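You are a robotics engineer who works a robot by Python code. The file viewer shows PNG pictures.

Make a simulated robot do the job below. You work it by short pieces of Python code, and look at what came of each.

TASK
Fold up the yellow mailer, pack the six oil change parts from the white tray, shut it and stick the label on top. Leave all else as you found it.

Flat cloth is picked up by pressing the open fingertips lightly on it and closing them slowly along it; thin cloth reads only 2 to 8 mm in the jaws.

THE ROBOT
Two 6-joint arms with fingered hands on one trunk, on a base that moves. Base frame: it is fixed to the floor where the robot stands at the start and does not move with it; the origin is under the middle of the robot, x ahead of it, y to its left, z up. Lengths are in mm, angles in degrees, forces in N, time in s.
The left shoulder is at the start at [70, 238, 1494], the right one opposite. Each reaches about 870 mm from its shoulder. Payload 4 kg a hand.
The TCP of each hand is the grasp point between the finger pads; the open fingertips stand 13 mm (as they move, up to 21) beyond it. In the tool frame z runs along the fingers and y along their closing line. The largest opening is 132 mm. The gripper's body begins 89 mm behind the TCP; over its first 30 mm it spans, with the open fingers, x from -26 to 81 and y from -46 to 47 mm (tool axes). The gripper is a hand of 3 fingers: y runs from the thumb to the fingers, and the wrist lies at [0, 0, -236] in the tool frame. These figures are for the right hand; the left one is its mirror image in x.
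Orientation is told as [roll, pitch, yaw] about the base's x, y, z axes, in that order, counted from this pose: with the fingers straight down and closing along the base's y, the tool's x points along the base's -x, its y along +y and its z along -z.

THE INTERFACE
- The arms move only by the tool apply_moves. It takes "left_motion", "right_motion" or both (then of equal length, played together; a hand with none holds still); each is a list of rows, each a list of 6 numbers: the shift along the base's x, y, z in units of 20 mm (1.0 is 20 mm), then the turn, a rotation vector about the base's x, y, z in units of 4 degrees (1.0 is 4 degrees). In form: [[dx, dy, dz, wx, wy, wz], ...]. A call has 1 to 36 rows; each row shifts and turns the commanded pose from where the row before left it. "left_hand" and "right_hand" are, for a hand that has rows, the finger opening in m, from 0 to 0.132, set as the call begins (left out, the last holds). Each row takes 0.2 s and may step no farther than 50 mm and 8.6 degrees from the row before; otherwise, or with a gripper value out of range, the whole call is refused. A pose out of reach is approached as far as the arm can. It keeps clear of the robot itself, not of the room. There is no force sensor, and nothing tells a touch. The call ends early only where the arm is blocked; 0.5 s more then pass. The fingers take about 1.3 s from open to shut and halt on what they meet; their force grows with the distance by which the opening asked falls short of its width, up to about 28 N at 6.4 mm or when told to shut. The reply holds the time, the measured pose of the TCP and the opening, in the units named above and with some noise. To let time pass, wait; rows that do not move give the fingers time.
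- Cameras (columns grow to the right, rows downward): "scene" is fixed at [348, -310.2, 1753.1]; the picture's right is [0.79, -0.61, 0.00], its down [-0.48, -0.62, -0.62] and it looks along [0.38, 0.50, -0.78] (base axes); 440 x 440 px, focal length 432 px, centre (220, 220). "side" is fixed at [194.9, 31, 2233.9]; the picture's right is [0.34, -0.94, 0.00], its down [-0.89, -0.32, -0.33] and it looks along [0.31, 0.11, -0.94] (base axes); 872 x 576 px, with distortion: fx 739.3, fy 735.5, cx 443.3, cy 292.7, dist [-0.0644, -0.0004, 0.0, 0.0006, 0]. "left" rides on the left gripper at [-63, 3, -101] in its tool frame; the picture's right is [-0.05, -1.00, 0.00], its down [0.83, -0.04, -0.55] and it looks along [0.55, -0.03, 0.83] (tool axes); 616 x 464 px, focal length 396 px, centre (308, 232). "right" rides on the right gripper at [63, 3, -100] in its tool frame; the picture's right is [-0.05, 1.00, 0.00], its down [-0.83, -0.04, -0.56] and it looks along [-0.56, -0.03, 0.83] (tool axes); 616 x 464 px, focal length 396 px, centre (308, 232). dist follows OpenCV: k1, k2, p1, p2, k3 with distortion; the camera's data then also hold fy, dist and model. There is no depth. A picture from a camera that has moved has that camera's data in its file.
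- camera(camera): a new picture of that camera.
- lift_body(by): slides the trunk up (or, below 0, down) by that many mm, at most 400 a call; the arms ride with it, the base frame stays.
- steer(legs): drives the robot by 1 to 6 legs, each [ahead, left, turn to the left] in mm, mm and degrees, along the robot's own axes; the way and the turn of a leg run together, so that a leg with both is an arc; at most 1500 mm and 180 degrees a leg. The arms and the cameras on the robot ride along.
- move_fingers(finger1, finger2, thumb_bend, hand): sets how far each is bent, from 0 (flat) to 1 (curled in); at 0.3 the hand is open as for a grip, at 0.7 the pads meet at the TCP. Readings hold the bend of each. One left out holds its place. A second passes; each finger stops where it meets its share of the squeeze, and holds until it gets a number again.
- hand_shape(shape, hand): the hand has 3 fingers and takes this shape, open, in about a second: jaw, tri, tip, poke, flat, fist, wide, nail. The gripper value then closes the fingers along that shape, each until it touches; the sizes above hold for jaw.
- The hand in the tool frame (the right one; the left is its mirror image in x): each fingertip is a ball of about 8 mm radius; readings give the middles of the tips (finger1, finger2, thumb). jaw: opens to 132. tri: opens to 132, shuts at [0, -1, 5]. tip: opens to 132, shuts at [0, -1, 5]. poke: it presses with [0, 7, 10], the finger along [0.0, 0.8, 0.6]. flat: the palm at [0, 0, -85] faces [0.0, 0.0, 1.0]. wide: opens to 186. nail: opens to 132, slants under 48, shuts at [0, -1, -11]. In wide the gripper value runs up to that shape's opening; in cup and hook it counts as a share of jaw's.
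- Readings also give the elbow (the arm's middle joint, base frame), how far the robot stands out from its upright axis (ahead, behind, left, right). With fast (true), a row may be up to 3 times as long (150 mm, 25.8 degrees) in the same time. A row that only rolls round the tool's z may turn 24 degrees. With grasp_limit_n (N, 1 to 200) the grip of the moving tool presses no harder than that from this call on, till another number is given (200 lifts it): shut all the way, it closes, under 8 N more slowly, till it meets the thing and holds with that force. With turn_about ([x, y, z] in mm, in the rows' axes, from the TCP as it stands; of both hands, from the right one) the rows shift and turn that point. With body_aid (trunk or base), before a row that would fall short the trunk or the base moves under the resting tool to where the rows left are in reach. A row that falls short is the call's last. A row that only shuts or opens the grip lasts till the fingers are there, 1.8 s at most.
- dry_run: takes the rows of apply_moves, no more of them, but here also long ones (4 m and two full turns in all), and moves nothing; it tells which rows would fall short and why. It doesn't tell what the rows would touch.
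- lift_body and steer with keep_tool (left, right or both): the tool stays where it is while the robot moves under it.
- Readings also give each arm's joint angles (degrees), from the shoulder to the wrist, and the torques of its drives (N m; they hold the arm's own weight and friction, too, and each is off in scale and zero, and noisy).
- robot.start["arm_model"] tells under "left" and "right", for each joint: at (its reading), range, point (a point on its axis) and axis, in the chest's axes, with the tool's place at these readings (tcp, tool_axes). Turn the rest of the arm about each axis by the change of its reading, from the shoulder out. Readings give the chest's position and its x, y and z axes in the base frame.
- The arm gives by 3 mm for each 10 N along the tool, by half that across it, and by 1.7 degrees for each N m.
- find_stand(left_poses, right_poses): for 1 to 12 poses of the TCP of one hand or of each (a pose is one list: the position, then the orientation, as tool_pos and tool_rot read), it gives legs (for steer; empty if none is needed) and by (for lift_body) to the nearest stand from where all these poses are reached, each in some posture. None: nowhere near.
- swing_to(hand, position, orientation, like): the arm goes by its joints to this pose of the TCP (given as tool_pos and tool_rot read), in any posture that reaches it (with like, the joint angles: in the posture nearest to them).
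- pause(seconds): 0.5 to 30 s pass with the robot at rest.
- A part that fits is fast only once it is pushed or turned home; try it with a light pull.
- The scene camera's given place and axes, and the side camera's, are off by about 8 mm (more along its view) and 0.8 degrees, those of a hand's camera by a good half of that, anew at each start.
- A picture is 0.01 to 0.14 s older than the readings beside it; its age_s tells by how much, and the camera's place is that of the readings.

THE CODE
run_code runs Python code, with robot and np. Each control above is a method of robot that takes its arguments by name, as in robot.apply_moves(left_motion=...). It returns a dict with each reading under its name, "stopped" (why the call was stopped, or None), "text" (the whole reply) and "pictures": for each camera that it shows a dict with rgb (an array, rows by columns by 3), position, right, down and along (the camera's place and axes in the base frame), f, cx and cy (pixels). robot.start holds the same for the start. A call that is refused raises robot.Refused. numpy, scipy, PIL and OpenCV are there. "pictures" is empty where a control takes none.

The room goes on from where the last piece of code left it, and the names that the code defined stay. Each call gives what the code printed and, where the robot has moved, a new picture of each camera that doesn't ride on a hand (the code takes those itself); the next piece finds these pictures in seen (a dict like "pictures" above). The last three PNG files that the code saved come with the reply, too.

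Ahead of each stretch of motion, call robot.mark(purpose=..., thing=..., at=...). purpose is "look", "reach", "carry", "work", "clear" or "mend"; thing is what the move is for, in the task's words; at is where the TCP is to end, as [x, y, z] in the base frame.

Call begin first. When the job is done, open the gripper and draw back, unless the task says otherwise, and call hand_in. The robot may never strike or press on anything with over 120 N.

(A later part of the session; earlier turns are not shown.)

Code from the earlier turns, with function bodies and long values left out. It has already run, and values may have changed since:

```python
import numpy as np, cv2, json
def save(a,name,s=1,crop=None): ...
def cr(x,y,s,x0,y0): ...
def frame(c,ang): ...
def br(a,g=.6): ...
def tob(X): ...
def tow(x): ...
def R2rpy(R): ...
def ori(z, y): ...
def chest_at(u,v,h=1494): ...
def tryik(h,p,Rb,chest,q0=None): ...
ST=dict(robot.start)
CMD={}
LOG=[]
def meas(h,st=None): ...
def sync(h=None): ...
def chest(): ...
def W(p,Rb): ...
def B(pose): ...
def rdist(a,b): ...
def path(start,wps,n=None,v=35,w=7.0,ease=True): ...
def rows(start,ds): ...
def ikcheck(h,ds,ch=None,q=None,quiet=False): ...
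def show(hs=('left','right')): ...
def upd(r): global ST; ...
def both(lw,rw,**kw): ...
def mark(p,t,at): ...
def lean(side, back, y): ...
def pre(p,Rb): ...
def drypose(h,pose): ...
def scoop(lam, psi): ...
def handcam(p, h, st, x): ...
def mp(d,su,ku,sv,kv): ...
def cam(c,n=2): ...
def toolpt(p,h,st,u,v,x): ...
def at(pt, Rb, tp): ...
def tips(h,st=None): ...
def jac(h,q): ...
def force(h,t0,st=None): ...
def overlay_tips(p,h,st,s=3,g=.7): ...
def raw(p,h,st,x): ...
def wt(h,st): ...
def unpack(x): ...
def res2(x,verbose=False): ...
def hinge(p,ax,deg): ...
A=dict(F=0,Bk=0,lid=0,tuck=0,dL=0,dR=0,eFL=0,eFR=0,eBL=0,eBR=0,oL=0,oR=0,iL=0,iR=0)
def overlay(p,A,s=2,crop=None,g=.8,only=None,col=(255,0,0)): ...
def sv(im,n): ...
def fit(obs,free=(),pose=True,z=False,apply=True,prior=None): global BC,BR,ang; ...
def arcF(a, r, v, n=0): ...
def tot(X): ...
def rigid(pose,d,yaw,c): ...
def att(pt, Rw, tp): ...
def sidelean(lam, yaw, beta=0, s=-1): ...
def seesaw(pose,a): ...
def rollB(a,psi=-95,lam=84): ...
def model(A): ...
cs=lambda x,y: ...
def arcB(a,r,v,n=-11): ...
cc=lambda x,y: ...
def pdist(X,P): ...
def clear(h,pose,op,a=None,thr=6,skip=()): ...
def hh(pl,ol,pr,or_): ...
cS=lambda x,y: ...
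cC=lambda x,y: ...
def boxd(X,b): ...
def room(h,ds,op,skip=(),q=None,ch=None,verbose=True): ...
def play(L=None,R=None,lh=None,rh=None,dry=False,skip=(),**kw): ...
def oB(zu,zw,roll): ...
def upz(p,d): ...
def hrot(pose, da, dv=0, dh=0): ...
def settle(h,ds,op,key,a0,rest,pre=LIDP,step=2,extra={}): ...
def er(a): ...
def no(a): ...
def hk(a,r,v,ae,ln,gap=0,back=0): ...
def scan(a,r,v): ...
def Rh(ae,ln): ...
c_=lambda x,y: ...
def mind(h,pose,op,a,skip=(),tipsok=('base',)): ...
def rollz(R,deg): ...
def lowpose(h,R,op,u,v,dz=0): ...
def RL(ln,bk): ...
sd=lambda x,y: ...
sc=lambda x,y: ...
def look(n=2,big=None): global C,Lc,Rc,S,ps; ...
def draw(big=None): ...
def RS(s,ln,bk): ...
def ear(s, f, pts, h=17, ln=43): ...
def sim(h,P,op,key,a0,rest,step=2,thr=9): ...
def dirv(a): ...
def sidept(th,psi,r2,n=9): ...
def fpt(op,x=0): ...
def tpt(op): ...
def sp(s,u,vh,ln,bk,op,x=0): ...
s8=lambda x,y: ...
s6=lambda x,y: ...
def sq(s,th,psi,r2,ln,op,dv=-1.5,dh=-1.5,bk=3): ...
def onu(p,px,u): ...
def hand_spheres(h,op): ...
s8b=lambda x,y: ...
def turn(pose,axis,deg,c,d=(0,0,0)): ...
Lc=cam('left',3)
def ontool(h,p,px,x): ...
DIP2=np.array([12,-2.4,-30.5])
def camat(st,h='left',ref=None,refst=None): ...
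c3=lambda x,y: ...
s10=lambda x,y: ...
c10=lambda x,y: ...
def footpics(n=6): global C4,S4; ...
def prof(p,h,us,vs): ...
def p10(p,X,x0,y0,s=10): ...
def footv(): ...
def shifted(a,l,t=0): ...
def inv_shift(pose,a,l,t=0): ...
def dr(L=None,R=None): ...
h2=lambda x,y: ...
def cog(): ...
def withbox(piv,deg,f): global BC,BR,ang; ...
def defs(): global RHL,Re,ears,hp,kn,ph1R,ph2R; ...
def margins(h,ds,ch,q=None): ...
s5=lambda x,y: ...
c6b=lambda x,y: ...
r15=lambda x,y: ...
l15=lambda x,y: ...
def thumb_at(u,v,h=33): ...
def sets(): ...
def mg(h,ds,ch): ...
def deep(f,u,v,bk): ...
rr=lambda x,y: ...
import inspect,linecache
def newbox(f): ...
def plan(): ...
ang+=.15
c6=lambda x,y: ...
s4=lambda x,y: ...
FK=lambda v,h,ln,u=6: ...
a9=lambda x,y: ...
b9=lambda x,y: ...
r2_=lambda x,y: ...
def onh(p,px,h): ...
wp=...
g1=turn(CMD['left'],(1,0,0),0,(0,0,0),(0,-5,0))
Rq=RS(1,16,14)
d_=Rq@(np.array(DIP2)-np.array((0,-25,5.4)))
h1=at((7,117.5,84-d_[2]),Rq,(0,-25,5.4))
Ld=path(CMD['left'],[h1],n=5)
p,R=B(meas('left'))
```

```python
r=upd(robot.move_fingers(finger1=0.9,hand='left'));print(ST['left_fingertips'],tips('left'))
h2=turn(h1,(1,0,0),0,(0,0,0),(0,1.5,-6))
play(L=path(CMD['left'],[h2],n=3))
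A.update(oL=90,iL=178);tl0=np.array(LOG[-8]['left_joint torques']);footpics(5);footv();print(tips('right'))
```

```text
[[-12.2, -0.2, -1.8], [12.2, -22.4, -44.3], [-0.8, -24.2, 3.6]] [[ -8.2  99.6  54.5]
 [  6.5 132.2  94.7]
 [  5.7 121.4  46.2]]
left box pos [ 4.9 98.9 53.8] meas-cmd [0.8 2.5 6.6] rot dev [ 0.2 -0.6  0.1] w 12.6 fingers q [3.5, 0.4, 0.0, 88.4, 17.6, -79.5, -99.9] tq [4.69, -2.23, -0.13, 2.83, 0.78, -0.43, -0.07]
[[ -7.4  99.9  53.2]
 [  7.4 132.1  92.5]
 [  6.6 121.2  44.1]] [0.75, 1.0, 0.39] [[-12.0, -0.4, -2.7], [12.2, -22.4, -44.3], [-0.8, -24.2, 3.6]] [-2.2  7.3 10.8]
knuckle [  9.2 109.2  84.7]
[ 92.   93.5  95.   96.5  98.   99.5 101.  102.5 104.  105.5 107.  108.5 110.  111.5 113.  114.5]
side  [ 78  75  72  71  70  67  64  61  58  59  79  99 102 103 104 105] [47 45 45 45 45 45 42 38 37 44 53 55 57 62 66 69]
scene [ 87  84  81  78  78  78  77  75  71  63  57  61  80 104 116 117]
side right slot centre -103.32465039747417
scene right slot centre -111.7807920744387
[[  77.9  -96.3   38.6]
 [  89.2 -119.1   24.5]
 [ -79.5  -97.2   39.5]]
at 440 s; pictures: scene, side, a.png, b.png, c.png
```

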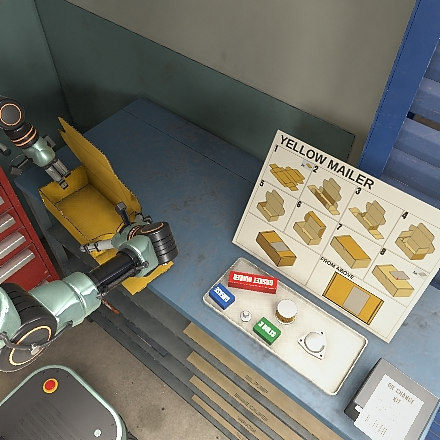

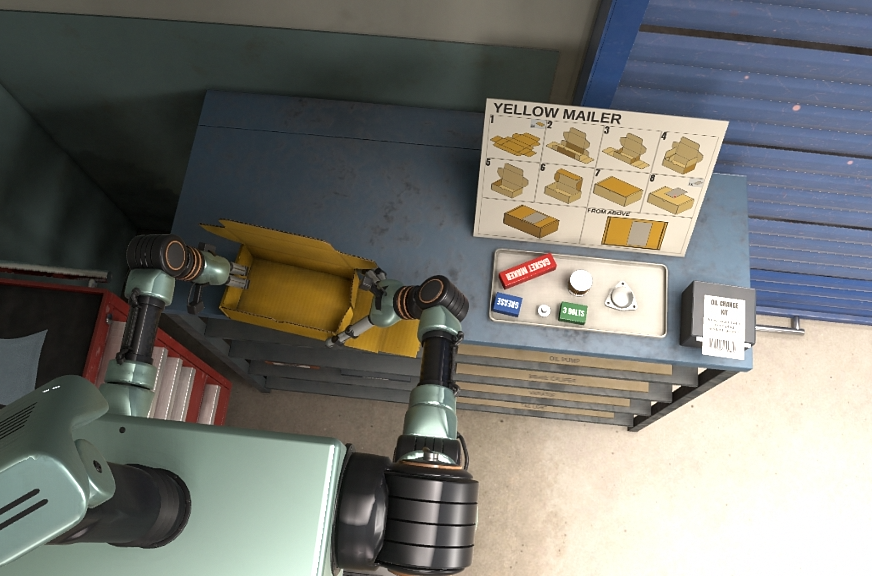

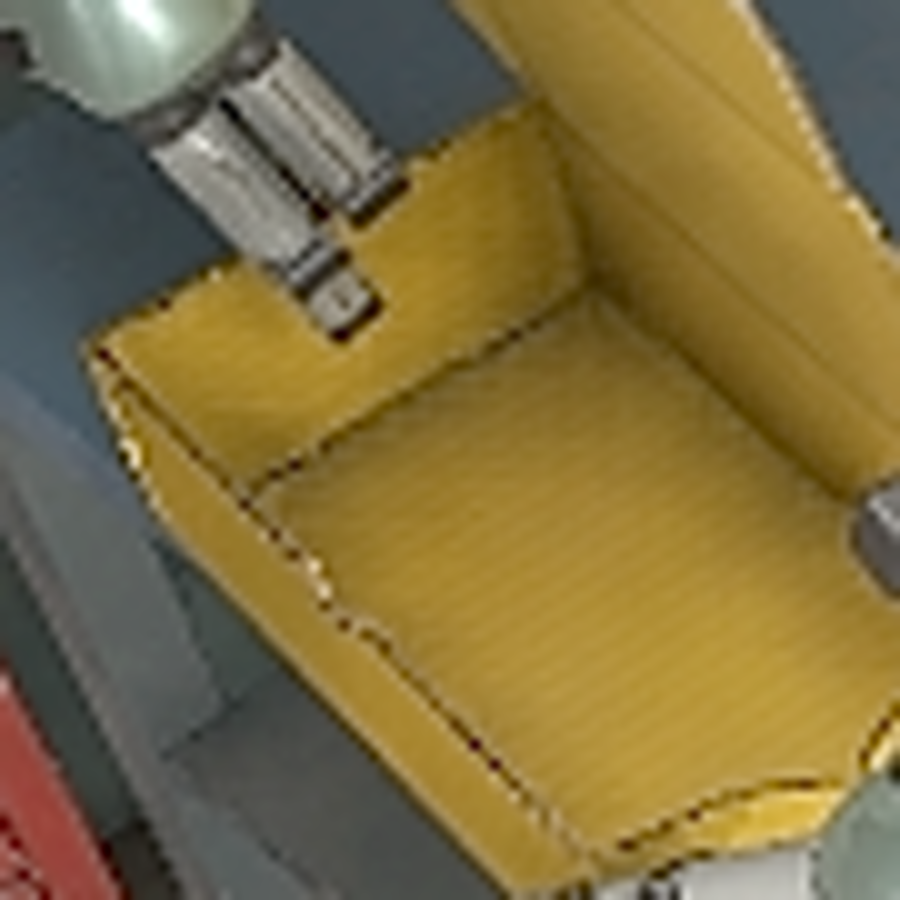

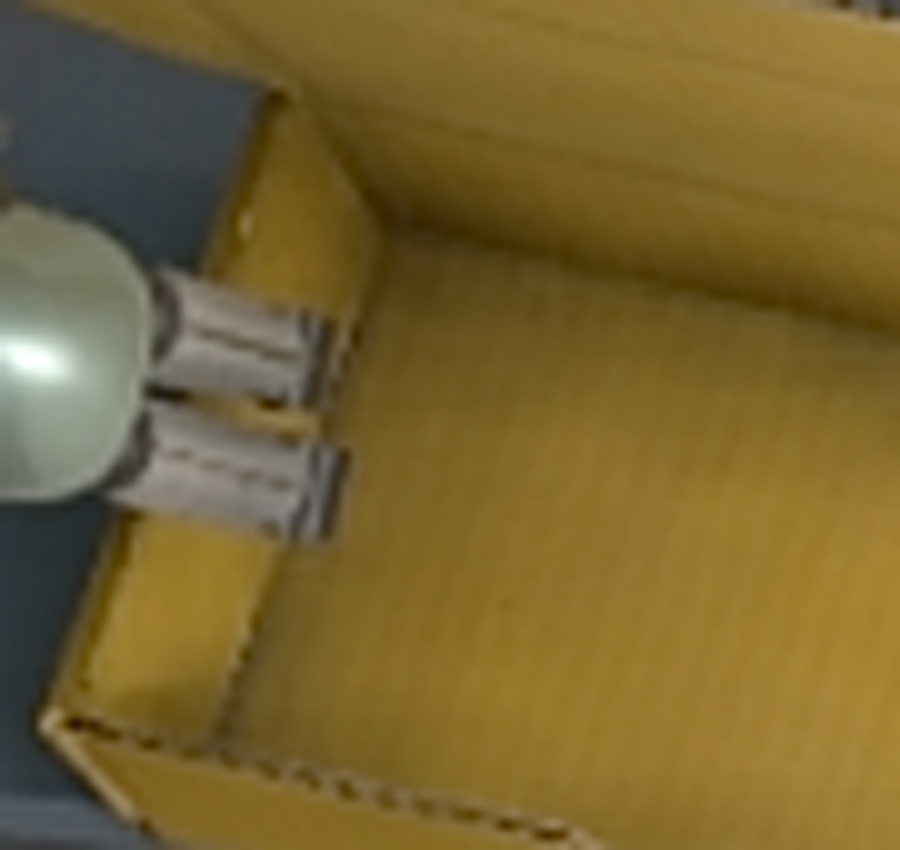

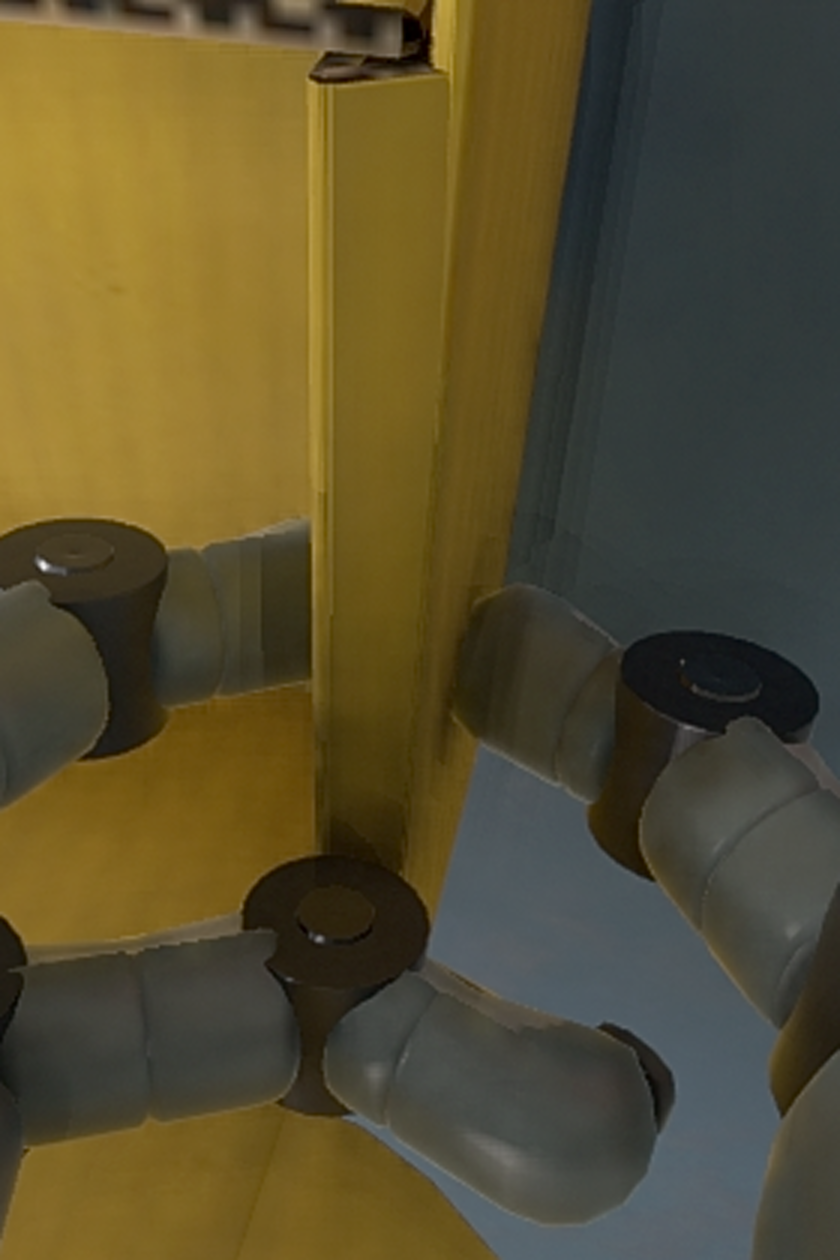

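```python
h3=turn(h2,(1,0,0),3,(0,110,47),(0,0,-12.5))
p,R=B(h3);print(p+R@np.array(DIP2),margins('left',[h3],chest()))
play(L=path(CMD['left'],[h3],v=4.5,ease=False))
footpics(5);footv();print(tips('right'))
```

```text
[  8.8 105.2  65.3] [np.float64(8.1)]
left box pos [ 6.  99.4 46.5] meas-cmd [ 1.8  3.  12.5] rot dev [ 0.3 -0.9  0.1] w 12.6 fingers q [3.6, -1.2, 0.0, 87.2, 13.1, -78.0, -100.5] tq [-0.3, -1.61, -0.13, -1.57, -0.06, -0.59, -0.02]
[[ -6.3 100.5  45.9]
 [  6.9 131.5  89.1]
 [  7.7 122.3  38. ]] [0.75, 1.0, 0.39] [[-12.0, -0.4, -2.7], [11.4, -22.8, -46.8], [-0.8, -24.2, 3.6]] [-4.3  6.7 24.8]
knuckle [ 10.1 108.1  77.9]
[ 92.   93.5  95.   96.5  98.   99.5 101.  102.5 104.  105.5 107.  108.5 110.  111.5 113.  114.5]
side  [ 76  72  70  68  67  64  61  58  53  52  77  99 101 102 103 103] [48 46 44 45 46 45 43 39 36 45 57 60 61 65 67 69]
scene [ 85  82  79  77  77  77  76  74  70  62  58  65  82  98 104 104]
side right slot centre -103.68085453329107
scene right slot centre -109.61536835333031
[[  77.1  -96.2   40.4]
 [  88.4 -119.    26.2]
 [ -79.1  -97.3   40.4]]
at 441 s; pictures: scene, side, a.png, b.png, c.png
```

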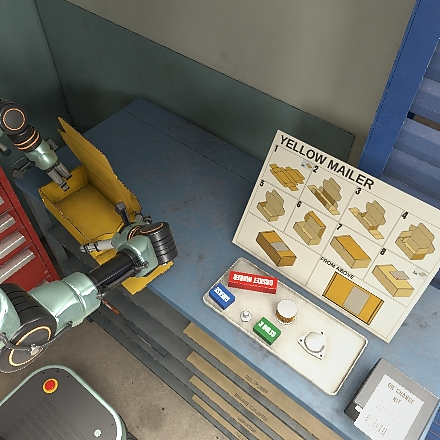

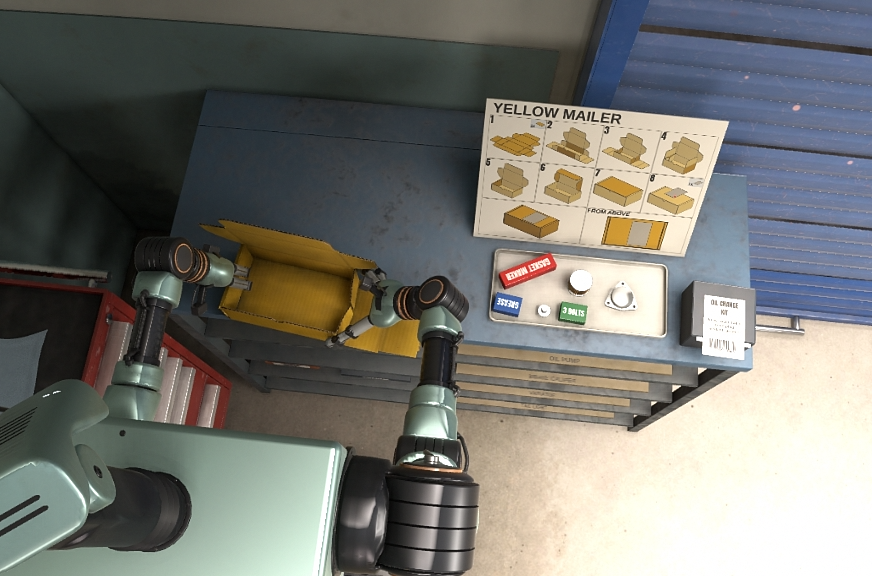

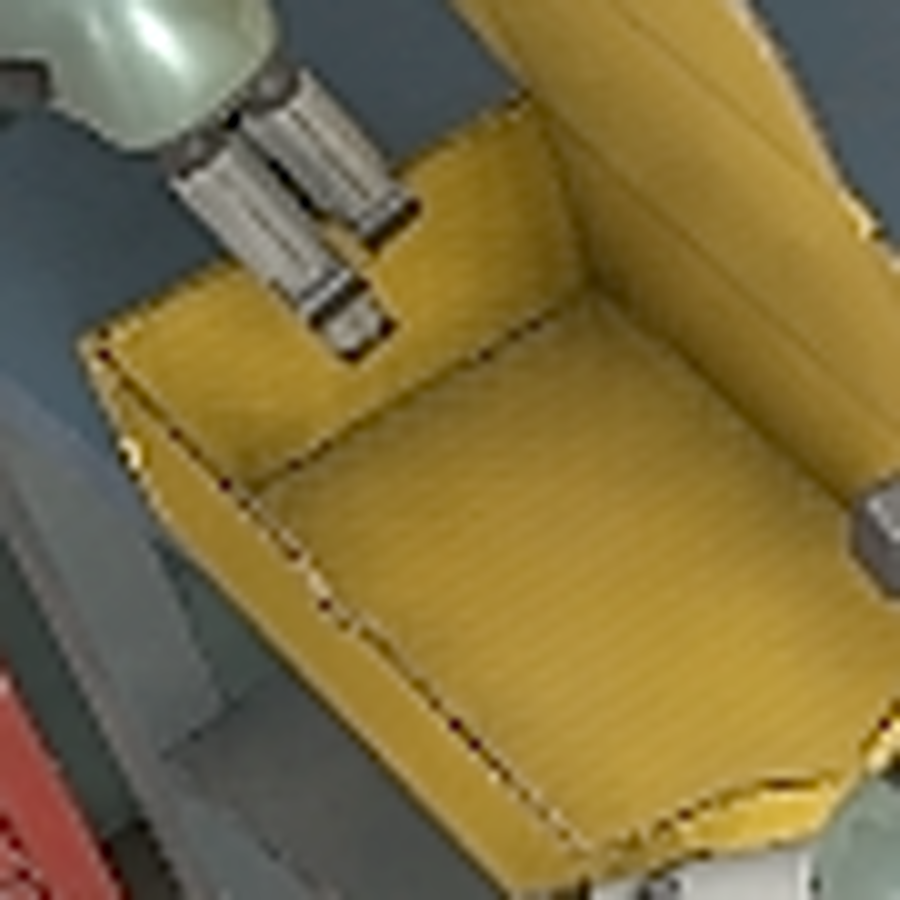

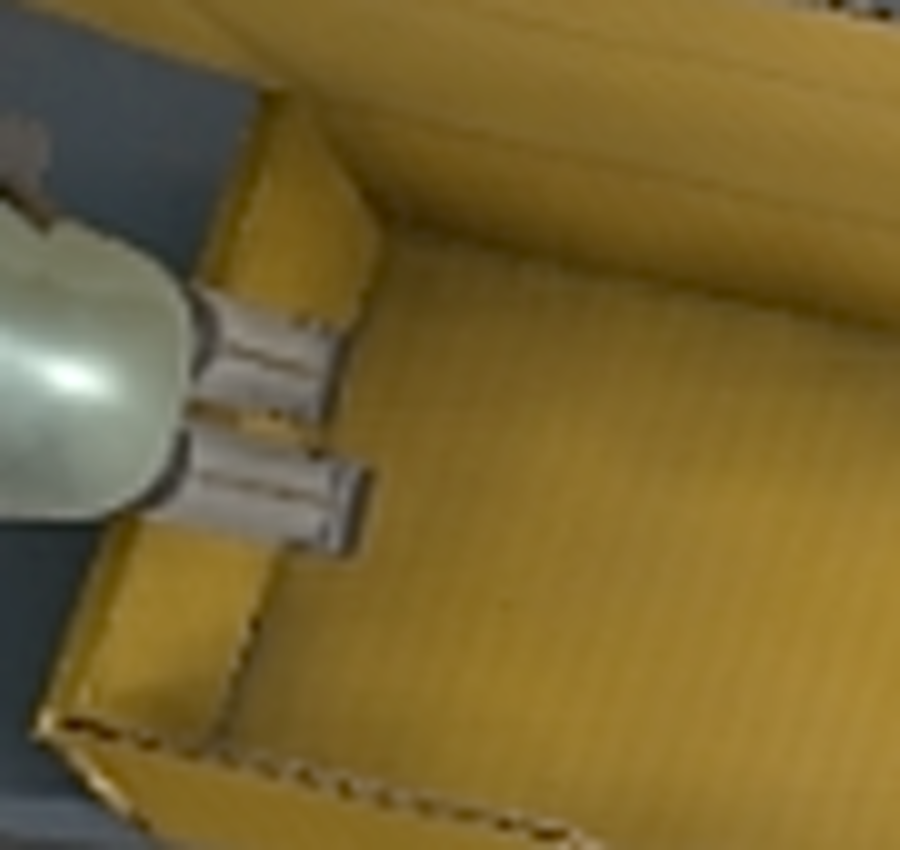

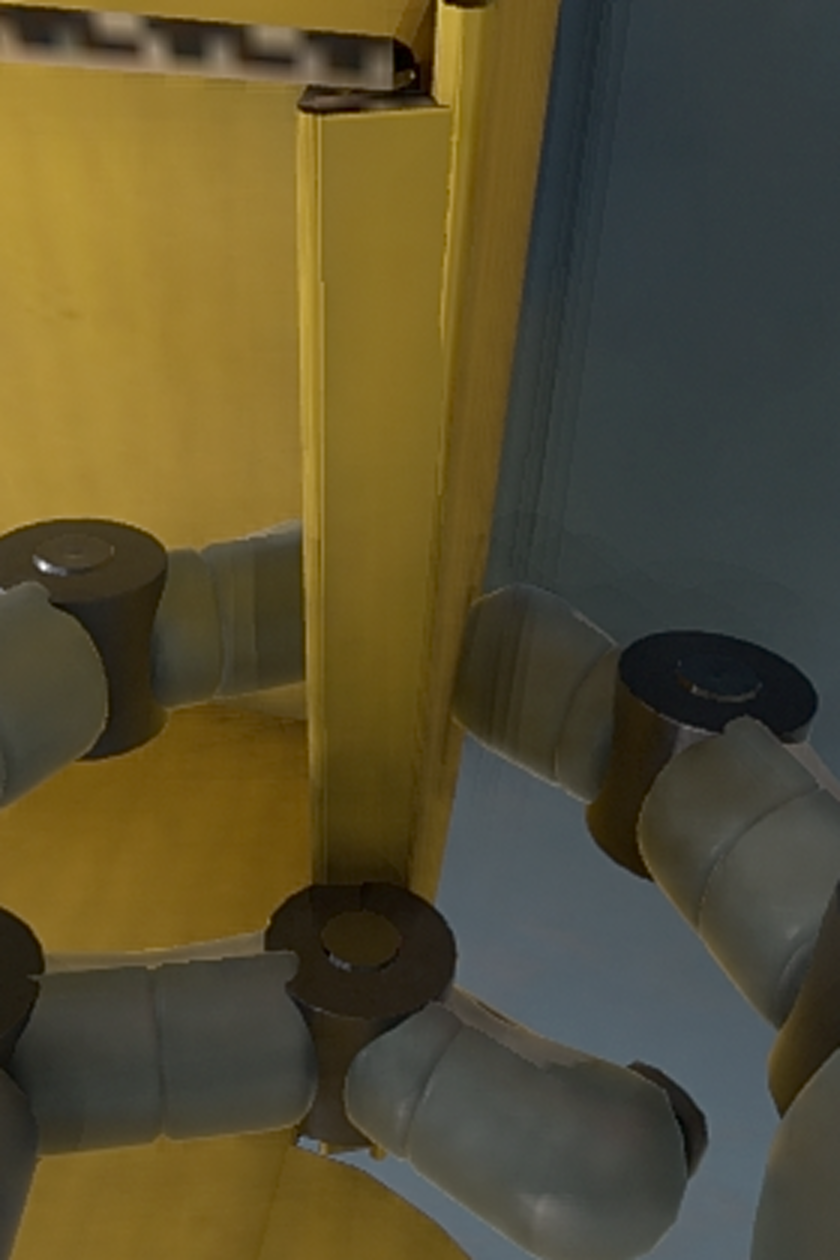

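```python
print([l['text'][:80] for l in LOG[-3:] if 'click' in l['text']])
h4=turn(h3,(1,0,0),-2,(0,110,47),(0,2,13))
mark('clear','left inner wall of the mailer',h4[0])
play(L=path(CMD['left'],[h4],n=3))
r=upd(robot.move_fingers(finger1=0.55,thumb_bend=0.45,hand='left'))
footpics(5);footv();print(tips('right'))
```

```text
[]
left box pos [ 5.  98.8 48.6] meas-cmd [0.9 0.9 1.1] rot dev [-0.1 -0.3 -0.2] w 53.6 fingers q [3.7, -0.1, 0.0, 87.6, 16.4, -79.3, -100.3] tq [6.45, -0.46, -0.13, 4.79, 0.42, -0.18, -0.05]
[[ -8.1  68.2  49.5]
 [  6.5 129.5  90.6]
 [  8.  131.8  37.6]] [0.56, 1.0, 0.39] [[-12.2, 30.8, 3.9], [11.6, -19.5, -46.8], [-0.1, -34.8, 2.7]] [-1.3  3.9  5.5]
knuckle [  9.5 108.8  79.6]
[ 92.   93.5  95.   96.5  98.   99.5 101.  102.5 104.  105.5 107.  108.5 110.  111.5 113.  114.5]
side  [121 121 121 120 118 114 112 113 113 111 108 106 107 109 109 108] [86 88 88 87 85 84 85 86 86 86 85 86 87 86 85 83]
scene [147 149 148 145 141 141 142 139 129 123 124 127 125 115  99  86]
side right slot centre -104.58600044452051
scene right slot centre -110.35647884194711
[[  77.3  -96.    38. ]
 [  88.6 -118.8   23.9]
 [ -80.3  -97.7   38.4]]
at 443 s; pictures: scene, side, a.png, b.png, c.png
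```

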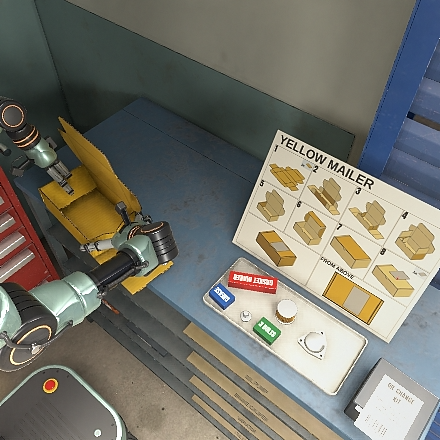

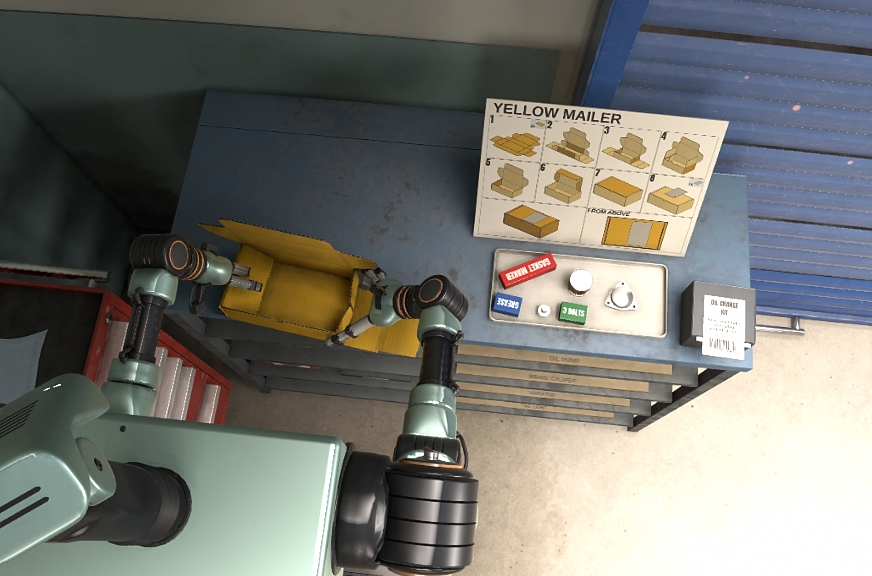

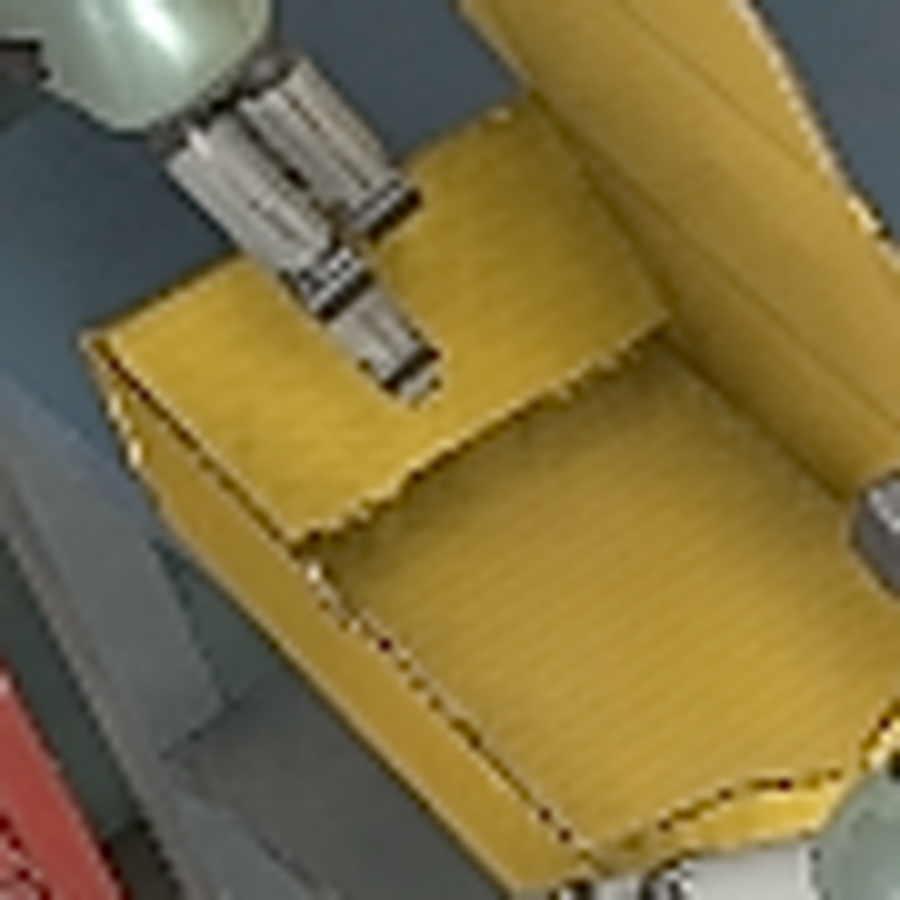

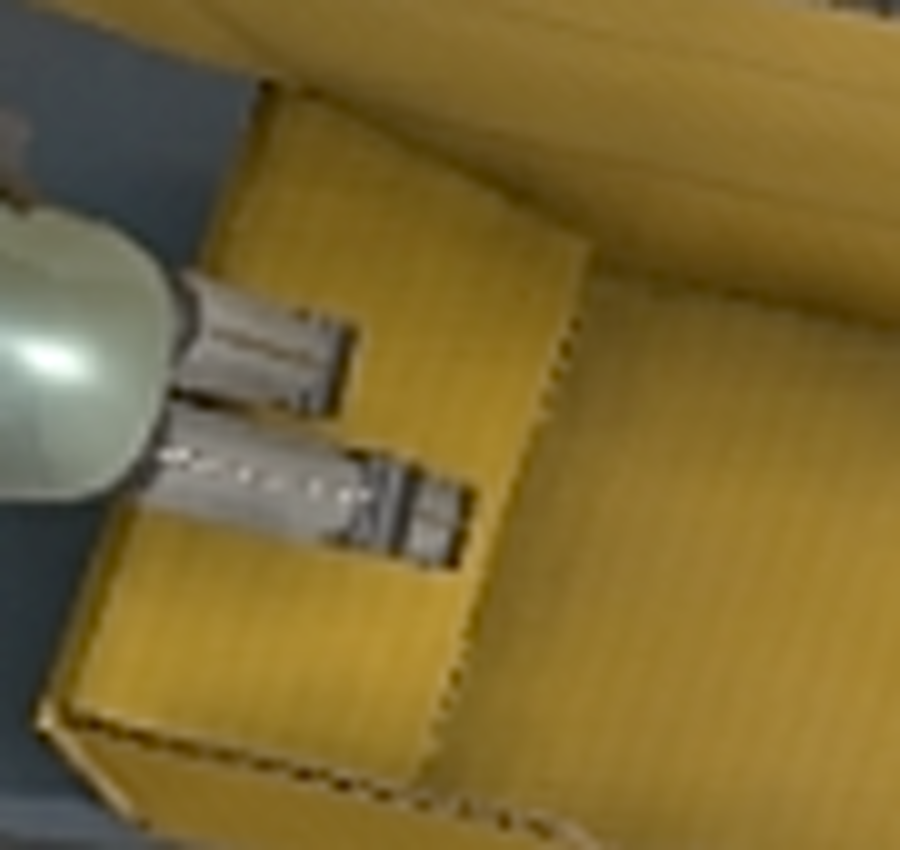

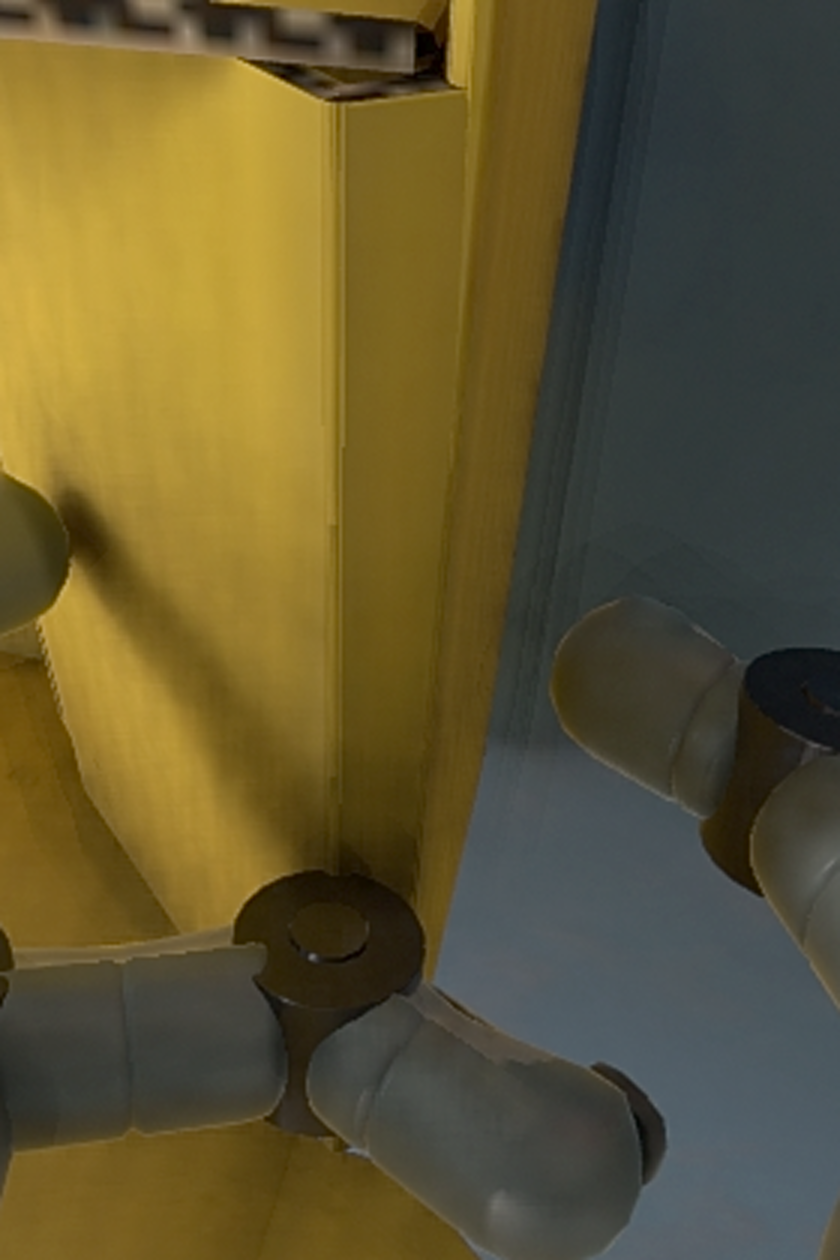

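```python
c3=lambda x,y:cr(x,y,3,200,0)
for i in range(-6,0): print(i,LOG[i]['time_s'],LOG[i]['left_tool_pos'])
for nm,i,pin,pout,pf in (('pinch',-4,(312,80),(445,71),(403,55)),('press',-3,(302,111),(448,106),(392,90)),('rel',-1,(332,101),(465,90),(413,73))):
    q=camat(LOG[i]);print(nm,'cam',tob(q['position']).round(),[onu(q,c3(*x),-63.7).round(1) for x in(pin,pout)],'F inner top corner',onh(q,c3(*pf),68.5).round(1))
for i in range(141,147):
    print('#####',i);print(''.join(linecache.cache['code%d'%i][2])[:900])
```

```text
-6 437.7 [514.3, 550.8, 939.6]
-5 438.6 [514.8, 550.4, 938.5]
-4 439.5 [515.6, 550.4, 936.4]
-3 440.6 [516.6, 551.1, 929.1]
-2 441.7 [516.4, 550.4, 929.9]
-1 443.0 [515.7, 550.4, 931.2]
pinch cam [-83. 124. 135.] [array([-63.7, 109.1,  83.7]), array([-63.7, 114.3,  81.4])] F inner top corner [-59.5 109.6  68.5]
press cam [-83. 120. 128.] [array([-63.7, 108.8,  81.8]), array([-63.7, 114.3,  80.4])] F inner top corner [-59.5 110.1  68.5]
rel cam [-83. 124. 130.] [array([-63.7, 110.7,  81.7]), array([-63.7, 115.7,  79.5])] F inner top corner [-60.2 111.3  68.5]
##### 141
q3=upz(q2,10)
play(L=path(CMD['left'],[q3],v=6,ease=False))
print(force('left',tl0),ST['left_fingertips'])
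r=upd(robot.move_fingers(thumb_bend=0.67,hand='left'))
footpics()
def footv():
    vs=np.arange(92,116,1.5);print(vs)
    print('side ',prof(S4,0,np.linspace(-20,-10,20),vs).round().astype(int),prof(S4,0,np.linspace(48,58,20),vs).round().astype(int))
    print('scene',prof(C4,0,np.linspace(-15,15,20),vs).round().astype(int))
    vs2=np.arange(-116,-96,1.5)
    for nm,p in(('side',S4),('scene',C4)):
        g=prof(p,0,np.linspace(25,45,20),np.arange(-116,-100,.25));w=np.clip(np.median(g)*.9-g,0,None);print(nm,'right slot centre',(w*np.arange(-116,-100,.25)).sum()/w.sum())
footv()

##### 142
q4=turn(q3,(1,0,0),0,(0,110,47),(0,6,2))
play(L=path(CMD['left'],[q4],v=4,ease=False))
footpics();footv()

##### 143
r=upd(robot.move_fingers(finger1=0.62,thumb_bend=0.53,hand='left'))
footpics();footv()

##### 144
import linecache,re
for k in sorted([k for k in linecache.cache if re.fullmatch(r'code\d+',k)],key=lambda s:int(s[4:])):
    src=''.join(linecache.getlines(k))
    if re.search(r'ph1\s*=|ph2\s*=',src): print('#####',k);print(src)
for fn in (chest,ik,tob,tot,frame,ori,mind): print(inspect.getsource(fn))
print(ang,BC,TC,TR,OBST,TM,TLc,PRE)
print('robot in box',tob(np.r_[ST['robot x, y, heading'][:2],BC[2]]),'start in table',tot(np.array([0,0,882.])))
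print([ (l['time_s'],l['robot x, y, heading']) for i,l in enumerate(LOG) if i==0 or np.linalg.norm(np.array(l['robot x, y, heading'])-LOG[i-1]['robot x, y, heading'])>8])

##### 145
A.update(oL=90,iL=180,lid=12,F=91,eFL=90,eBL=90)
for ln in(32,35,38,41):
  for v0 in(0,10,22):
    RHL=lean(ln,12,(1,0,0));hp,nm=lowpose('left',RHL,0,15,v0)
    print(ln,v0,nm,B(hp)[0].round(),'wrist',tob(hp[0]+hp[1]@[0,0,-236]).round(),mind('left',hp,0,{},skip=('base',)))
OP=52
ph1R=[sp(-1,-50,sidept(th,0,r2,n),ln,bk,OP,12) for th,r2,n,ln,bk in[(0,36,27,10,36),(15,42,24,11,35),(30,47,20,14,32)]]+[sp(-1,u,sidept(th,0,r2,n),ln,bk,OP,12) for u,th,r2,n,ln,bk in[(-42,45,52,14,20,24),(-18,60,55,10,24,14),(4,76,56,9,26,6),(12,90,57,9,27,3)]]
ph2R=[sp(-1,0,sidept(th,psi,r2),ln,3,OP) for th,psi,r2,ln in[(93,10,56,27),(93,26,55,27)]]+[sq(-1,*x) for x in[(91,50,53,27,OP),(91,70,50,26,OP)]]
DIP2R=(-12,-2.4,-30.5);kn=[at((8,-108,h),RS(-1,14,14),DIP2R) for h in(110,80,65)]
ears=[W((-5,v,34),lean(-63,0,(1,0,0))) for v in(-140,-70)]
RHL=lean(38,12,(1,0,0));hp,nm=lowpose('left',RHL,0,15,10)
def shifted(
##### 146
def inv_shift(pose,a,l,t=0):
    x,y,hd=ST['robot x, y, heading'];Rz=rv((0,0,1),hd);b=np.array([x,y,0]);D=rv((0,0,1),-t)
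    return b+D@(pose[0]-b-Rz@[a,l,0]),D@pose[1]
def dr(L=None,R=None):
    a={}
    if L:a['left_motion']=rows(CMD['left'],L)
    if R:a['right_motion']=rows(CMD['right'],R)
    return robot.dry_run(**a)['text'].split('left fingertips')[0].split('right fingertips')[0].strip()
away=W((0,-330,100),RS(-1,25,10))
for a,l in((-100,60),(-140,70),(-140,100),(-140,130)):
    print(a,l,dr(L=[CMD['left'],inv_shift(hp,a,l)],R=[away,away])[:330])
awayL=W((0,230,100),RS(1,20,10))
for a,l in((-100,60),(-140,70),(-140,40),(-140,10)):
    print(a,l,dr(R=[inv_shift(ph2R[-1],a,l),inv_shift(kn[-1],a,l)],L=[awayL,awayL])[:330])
at 443 s; pictures: none, as the robot has not moved
```

```python
mark('mend','left inner wall of the mailer',h3[0])
r=upd(robot.move_fingers(finger1=0.88,thumb_bend=0.585,hand='left'));print(ST['left_fingertips'],tips('left'))
if ST['left_fingertips'][0][1]>1.5:
    r=upd(robot.move_fingers(finger1=0.9,hand='left'));print(ST['left_fingertips'],tips('left'))
footpics(5);footv()
```

```text
[[-12.5, -1.7, -6.2], [11.8, -18.2, -45.3], [0.2, -24.5, 0.4]] [[ -8.4 102.8  51.9]
 [  6.8 128.4  90.7]
 [  7.  123.2  43.4]]
left box pos [ 5.1 99.5 49.6] meas-cmd [0.9 1.6 2.1] rot dev [ 0.2 -0.5  0. ] w 11.5 fingers q [3.6, -0.1, 0.0, 87.7, 16.1, -79.1, -100.2] tq [5.56, -1.37, -0.15, 4.75, 0.87, -0.34, -0.04]
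[[ -8.4 102.8  51.9]
 [  6.8 128.4  90.7]
 [  7.  123.2  43.4]] [0.77, 1.0, 0.58] [[-12.5, -1.7, -6.2], [11.8, -18.2, -45.3], [0.2, -24.5, 0.4]] [-0.7  5.8  5.7]
knuckle [  9.5 109.4  80.7]
[ 92.   93.5  95.   96.5  98.   99.5 101.  102.5 104.  105.5 107.  108.5 110.  111.5 113.  114.5]
side  [ 81  79  75  72  71  70  67  64  62  54  53  77 102 103 102 103] [50 48 46 46 47 47 46 44 38 33 40 50 53 56 60 63]
scene [ 87  86  84  81  78  78  78  77  75  72  65  59  62  80 100 111]
side right slot centre -106.39451440520632
scene right slot centre -114.06063502572555
at 444 s; pictures: scene, side, a.png, b.png, c.png
```

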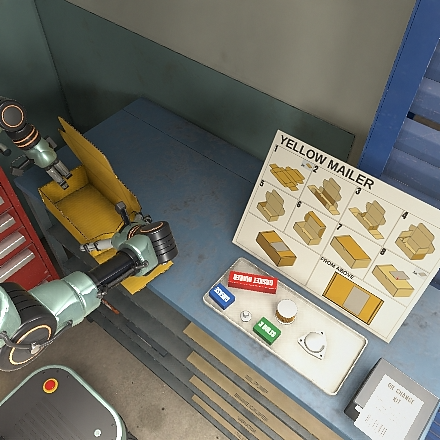

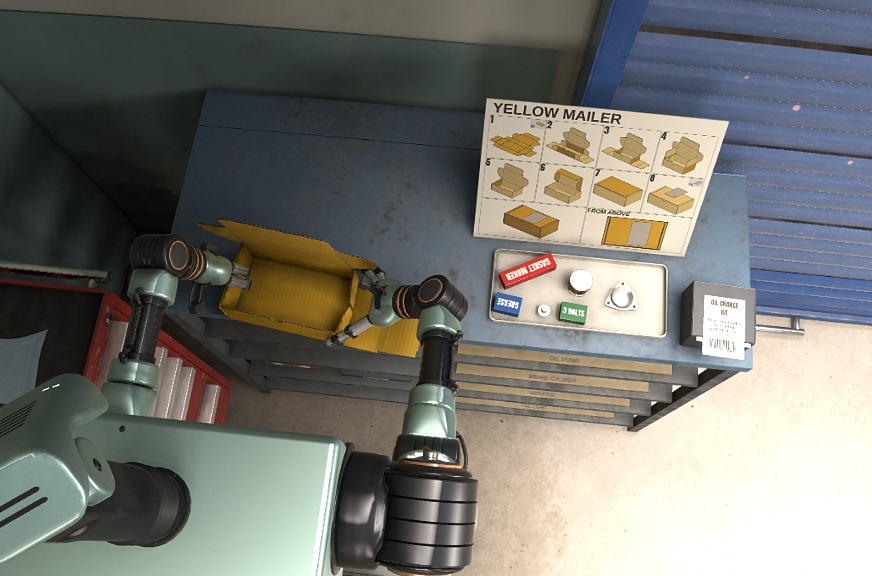

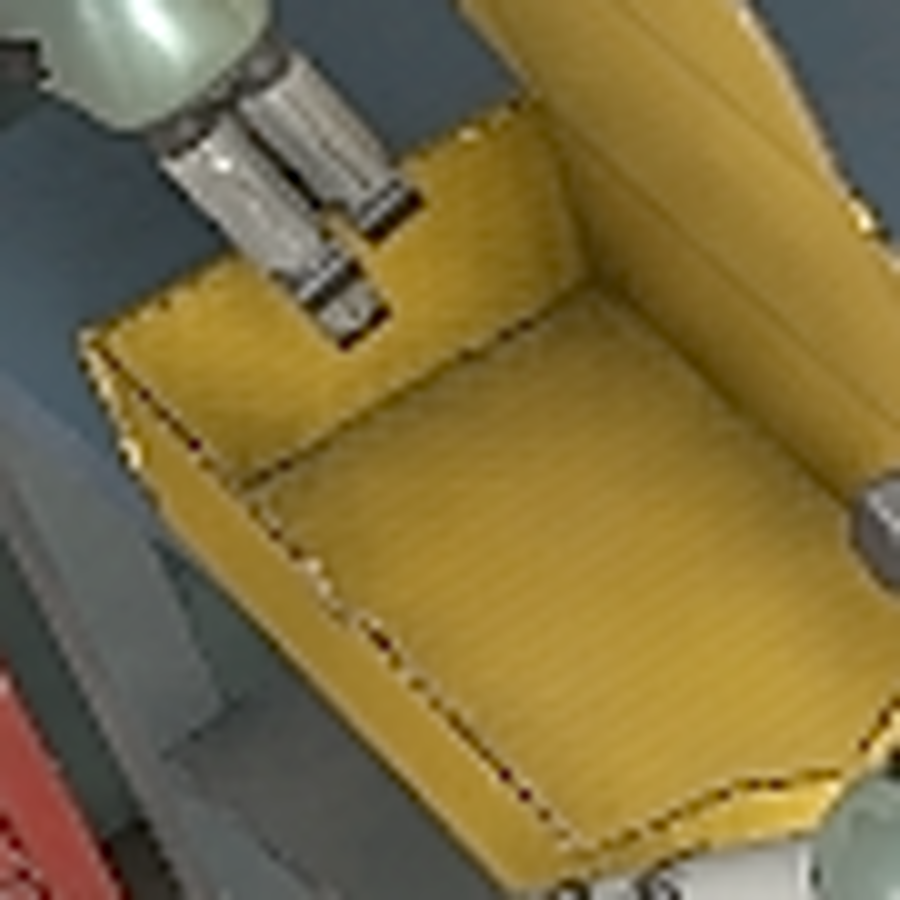

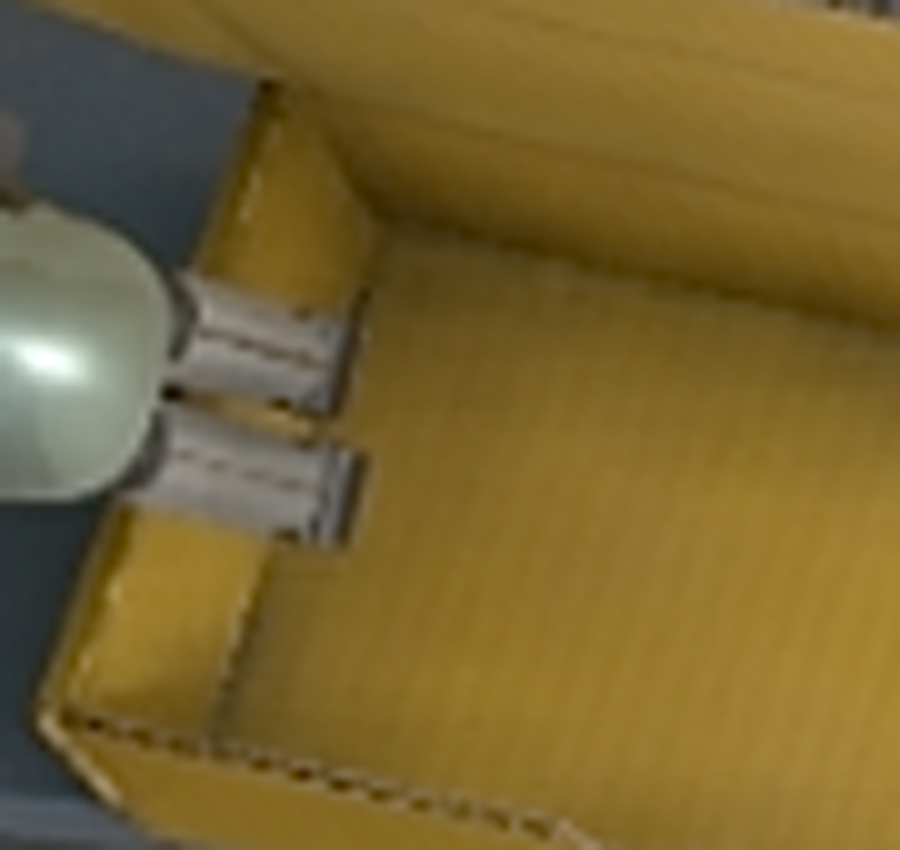

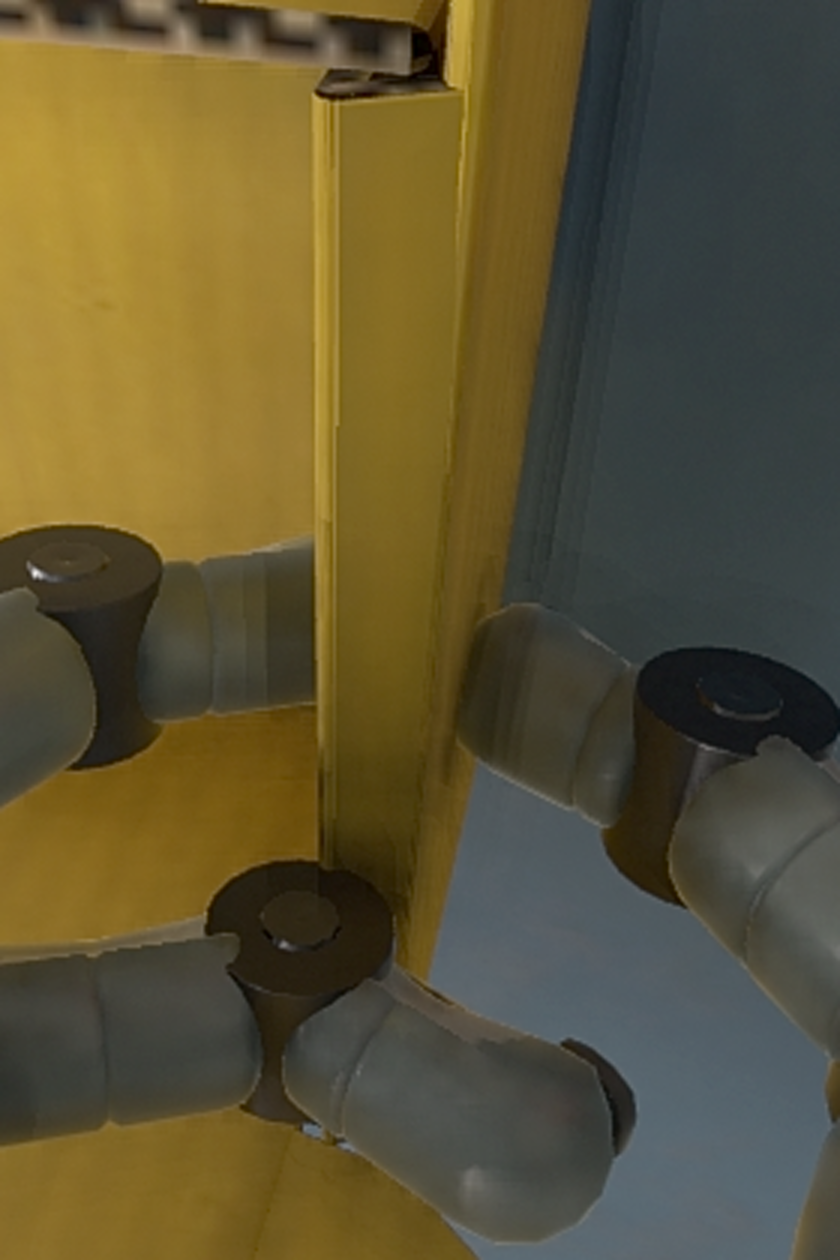

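```python
h5=turn(h4,(1,0,0),0,(0,110,47),(0,0.5,-19))
mark('work','left inner wall of the mailer',h5[0])
play(L=path(CMD['left'],[h5],v=5,ease=False))
footpics(5);footv()
save(br(Lc['rgb'],.7),'a.png',10,(280,0,370,70))
```

```text
left box pos [  8.  100.9  42.7] meas-cmd [ 3.8  2.4 14.2] rot dev [ 0.4 -1.   0.5] w 10.8 fingers q [4.1, -0.1, 0.0, 85.8, 16.1, -77.2, -100.4] tq [-2.4, -0.85, -0.16, -3.64, -0.19, -0.94, -0.22]
[[ -5.4 104.7  48.1]
 [  8.3 134.9  89.6]
 [  8.4 123.6  40.5]] [0.78, 1.0, 0.57] [[-11.5, -1.6, -9.3], [12.5, -22.0, -52.1], [-0.1, -22.6, -3.3]] [-4.   7.4 29.5]
knuckle [ 12.  110.6  73.8]
[ 92.   93.5  95.   96.5  98.   99.5 101.  102.5 104.  105.5 107.  108.5 110.  111.5 113.  114.5]
side  [79 77 73 69 67 65 63 61 58 55 48 59 91 99 98 98] [50 48 47 46 45 46 45 44 40 35 40 52 58 60 62 65]
scene [ 87  86  85  82  79  78  78  78  77  74  67  60  62  76  95 106]
side right slot centre -109.32139761463276
scene right slot centre -113.94279152862359
at 446 s; pictures: scene, side, b.png, c.png, a.png
```

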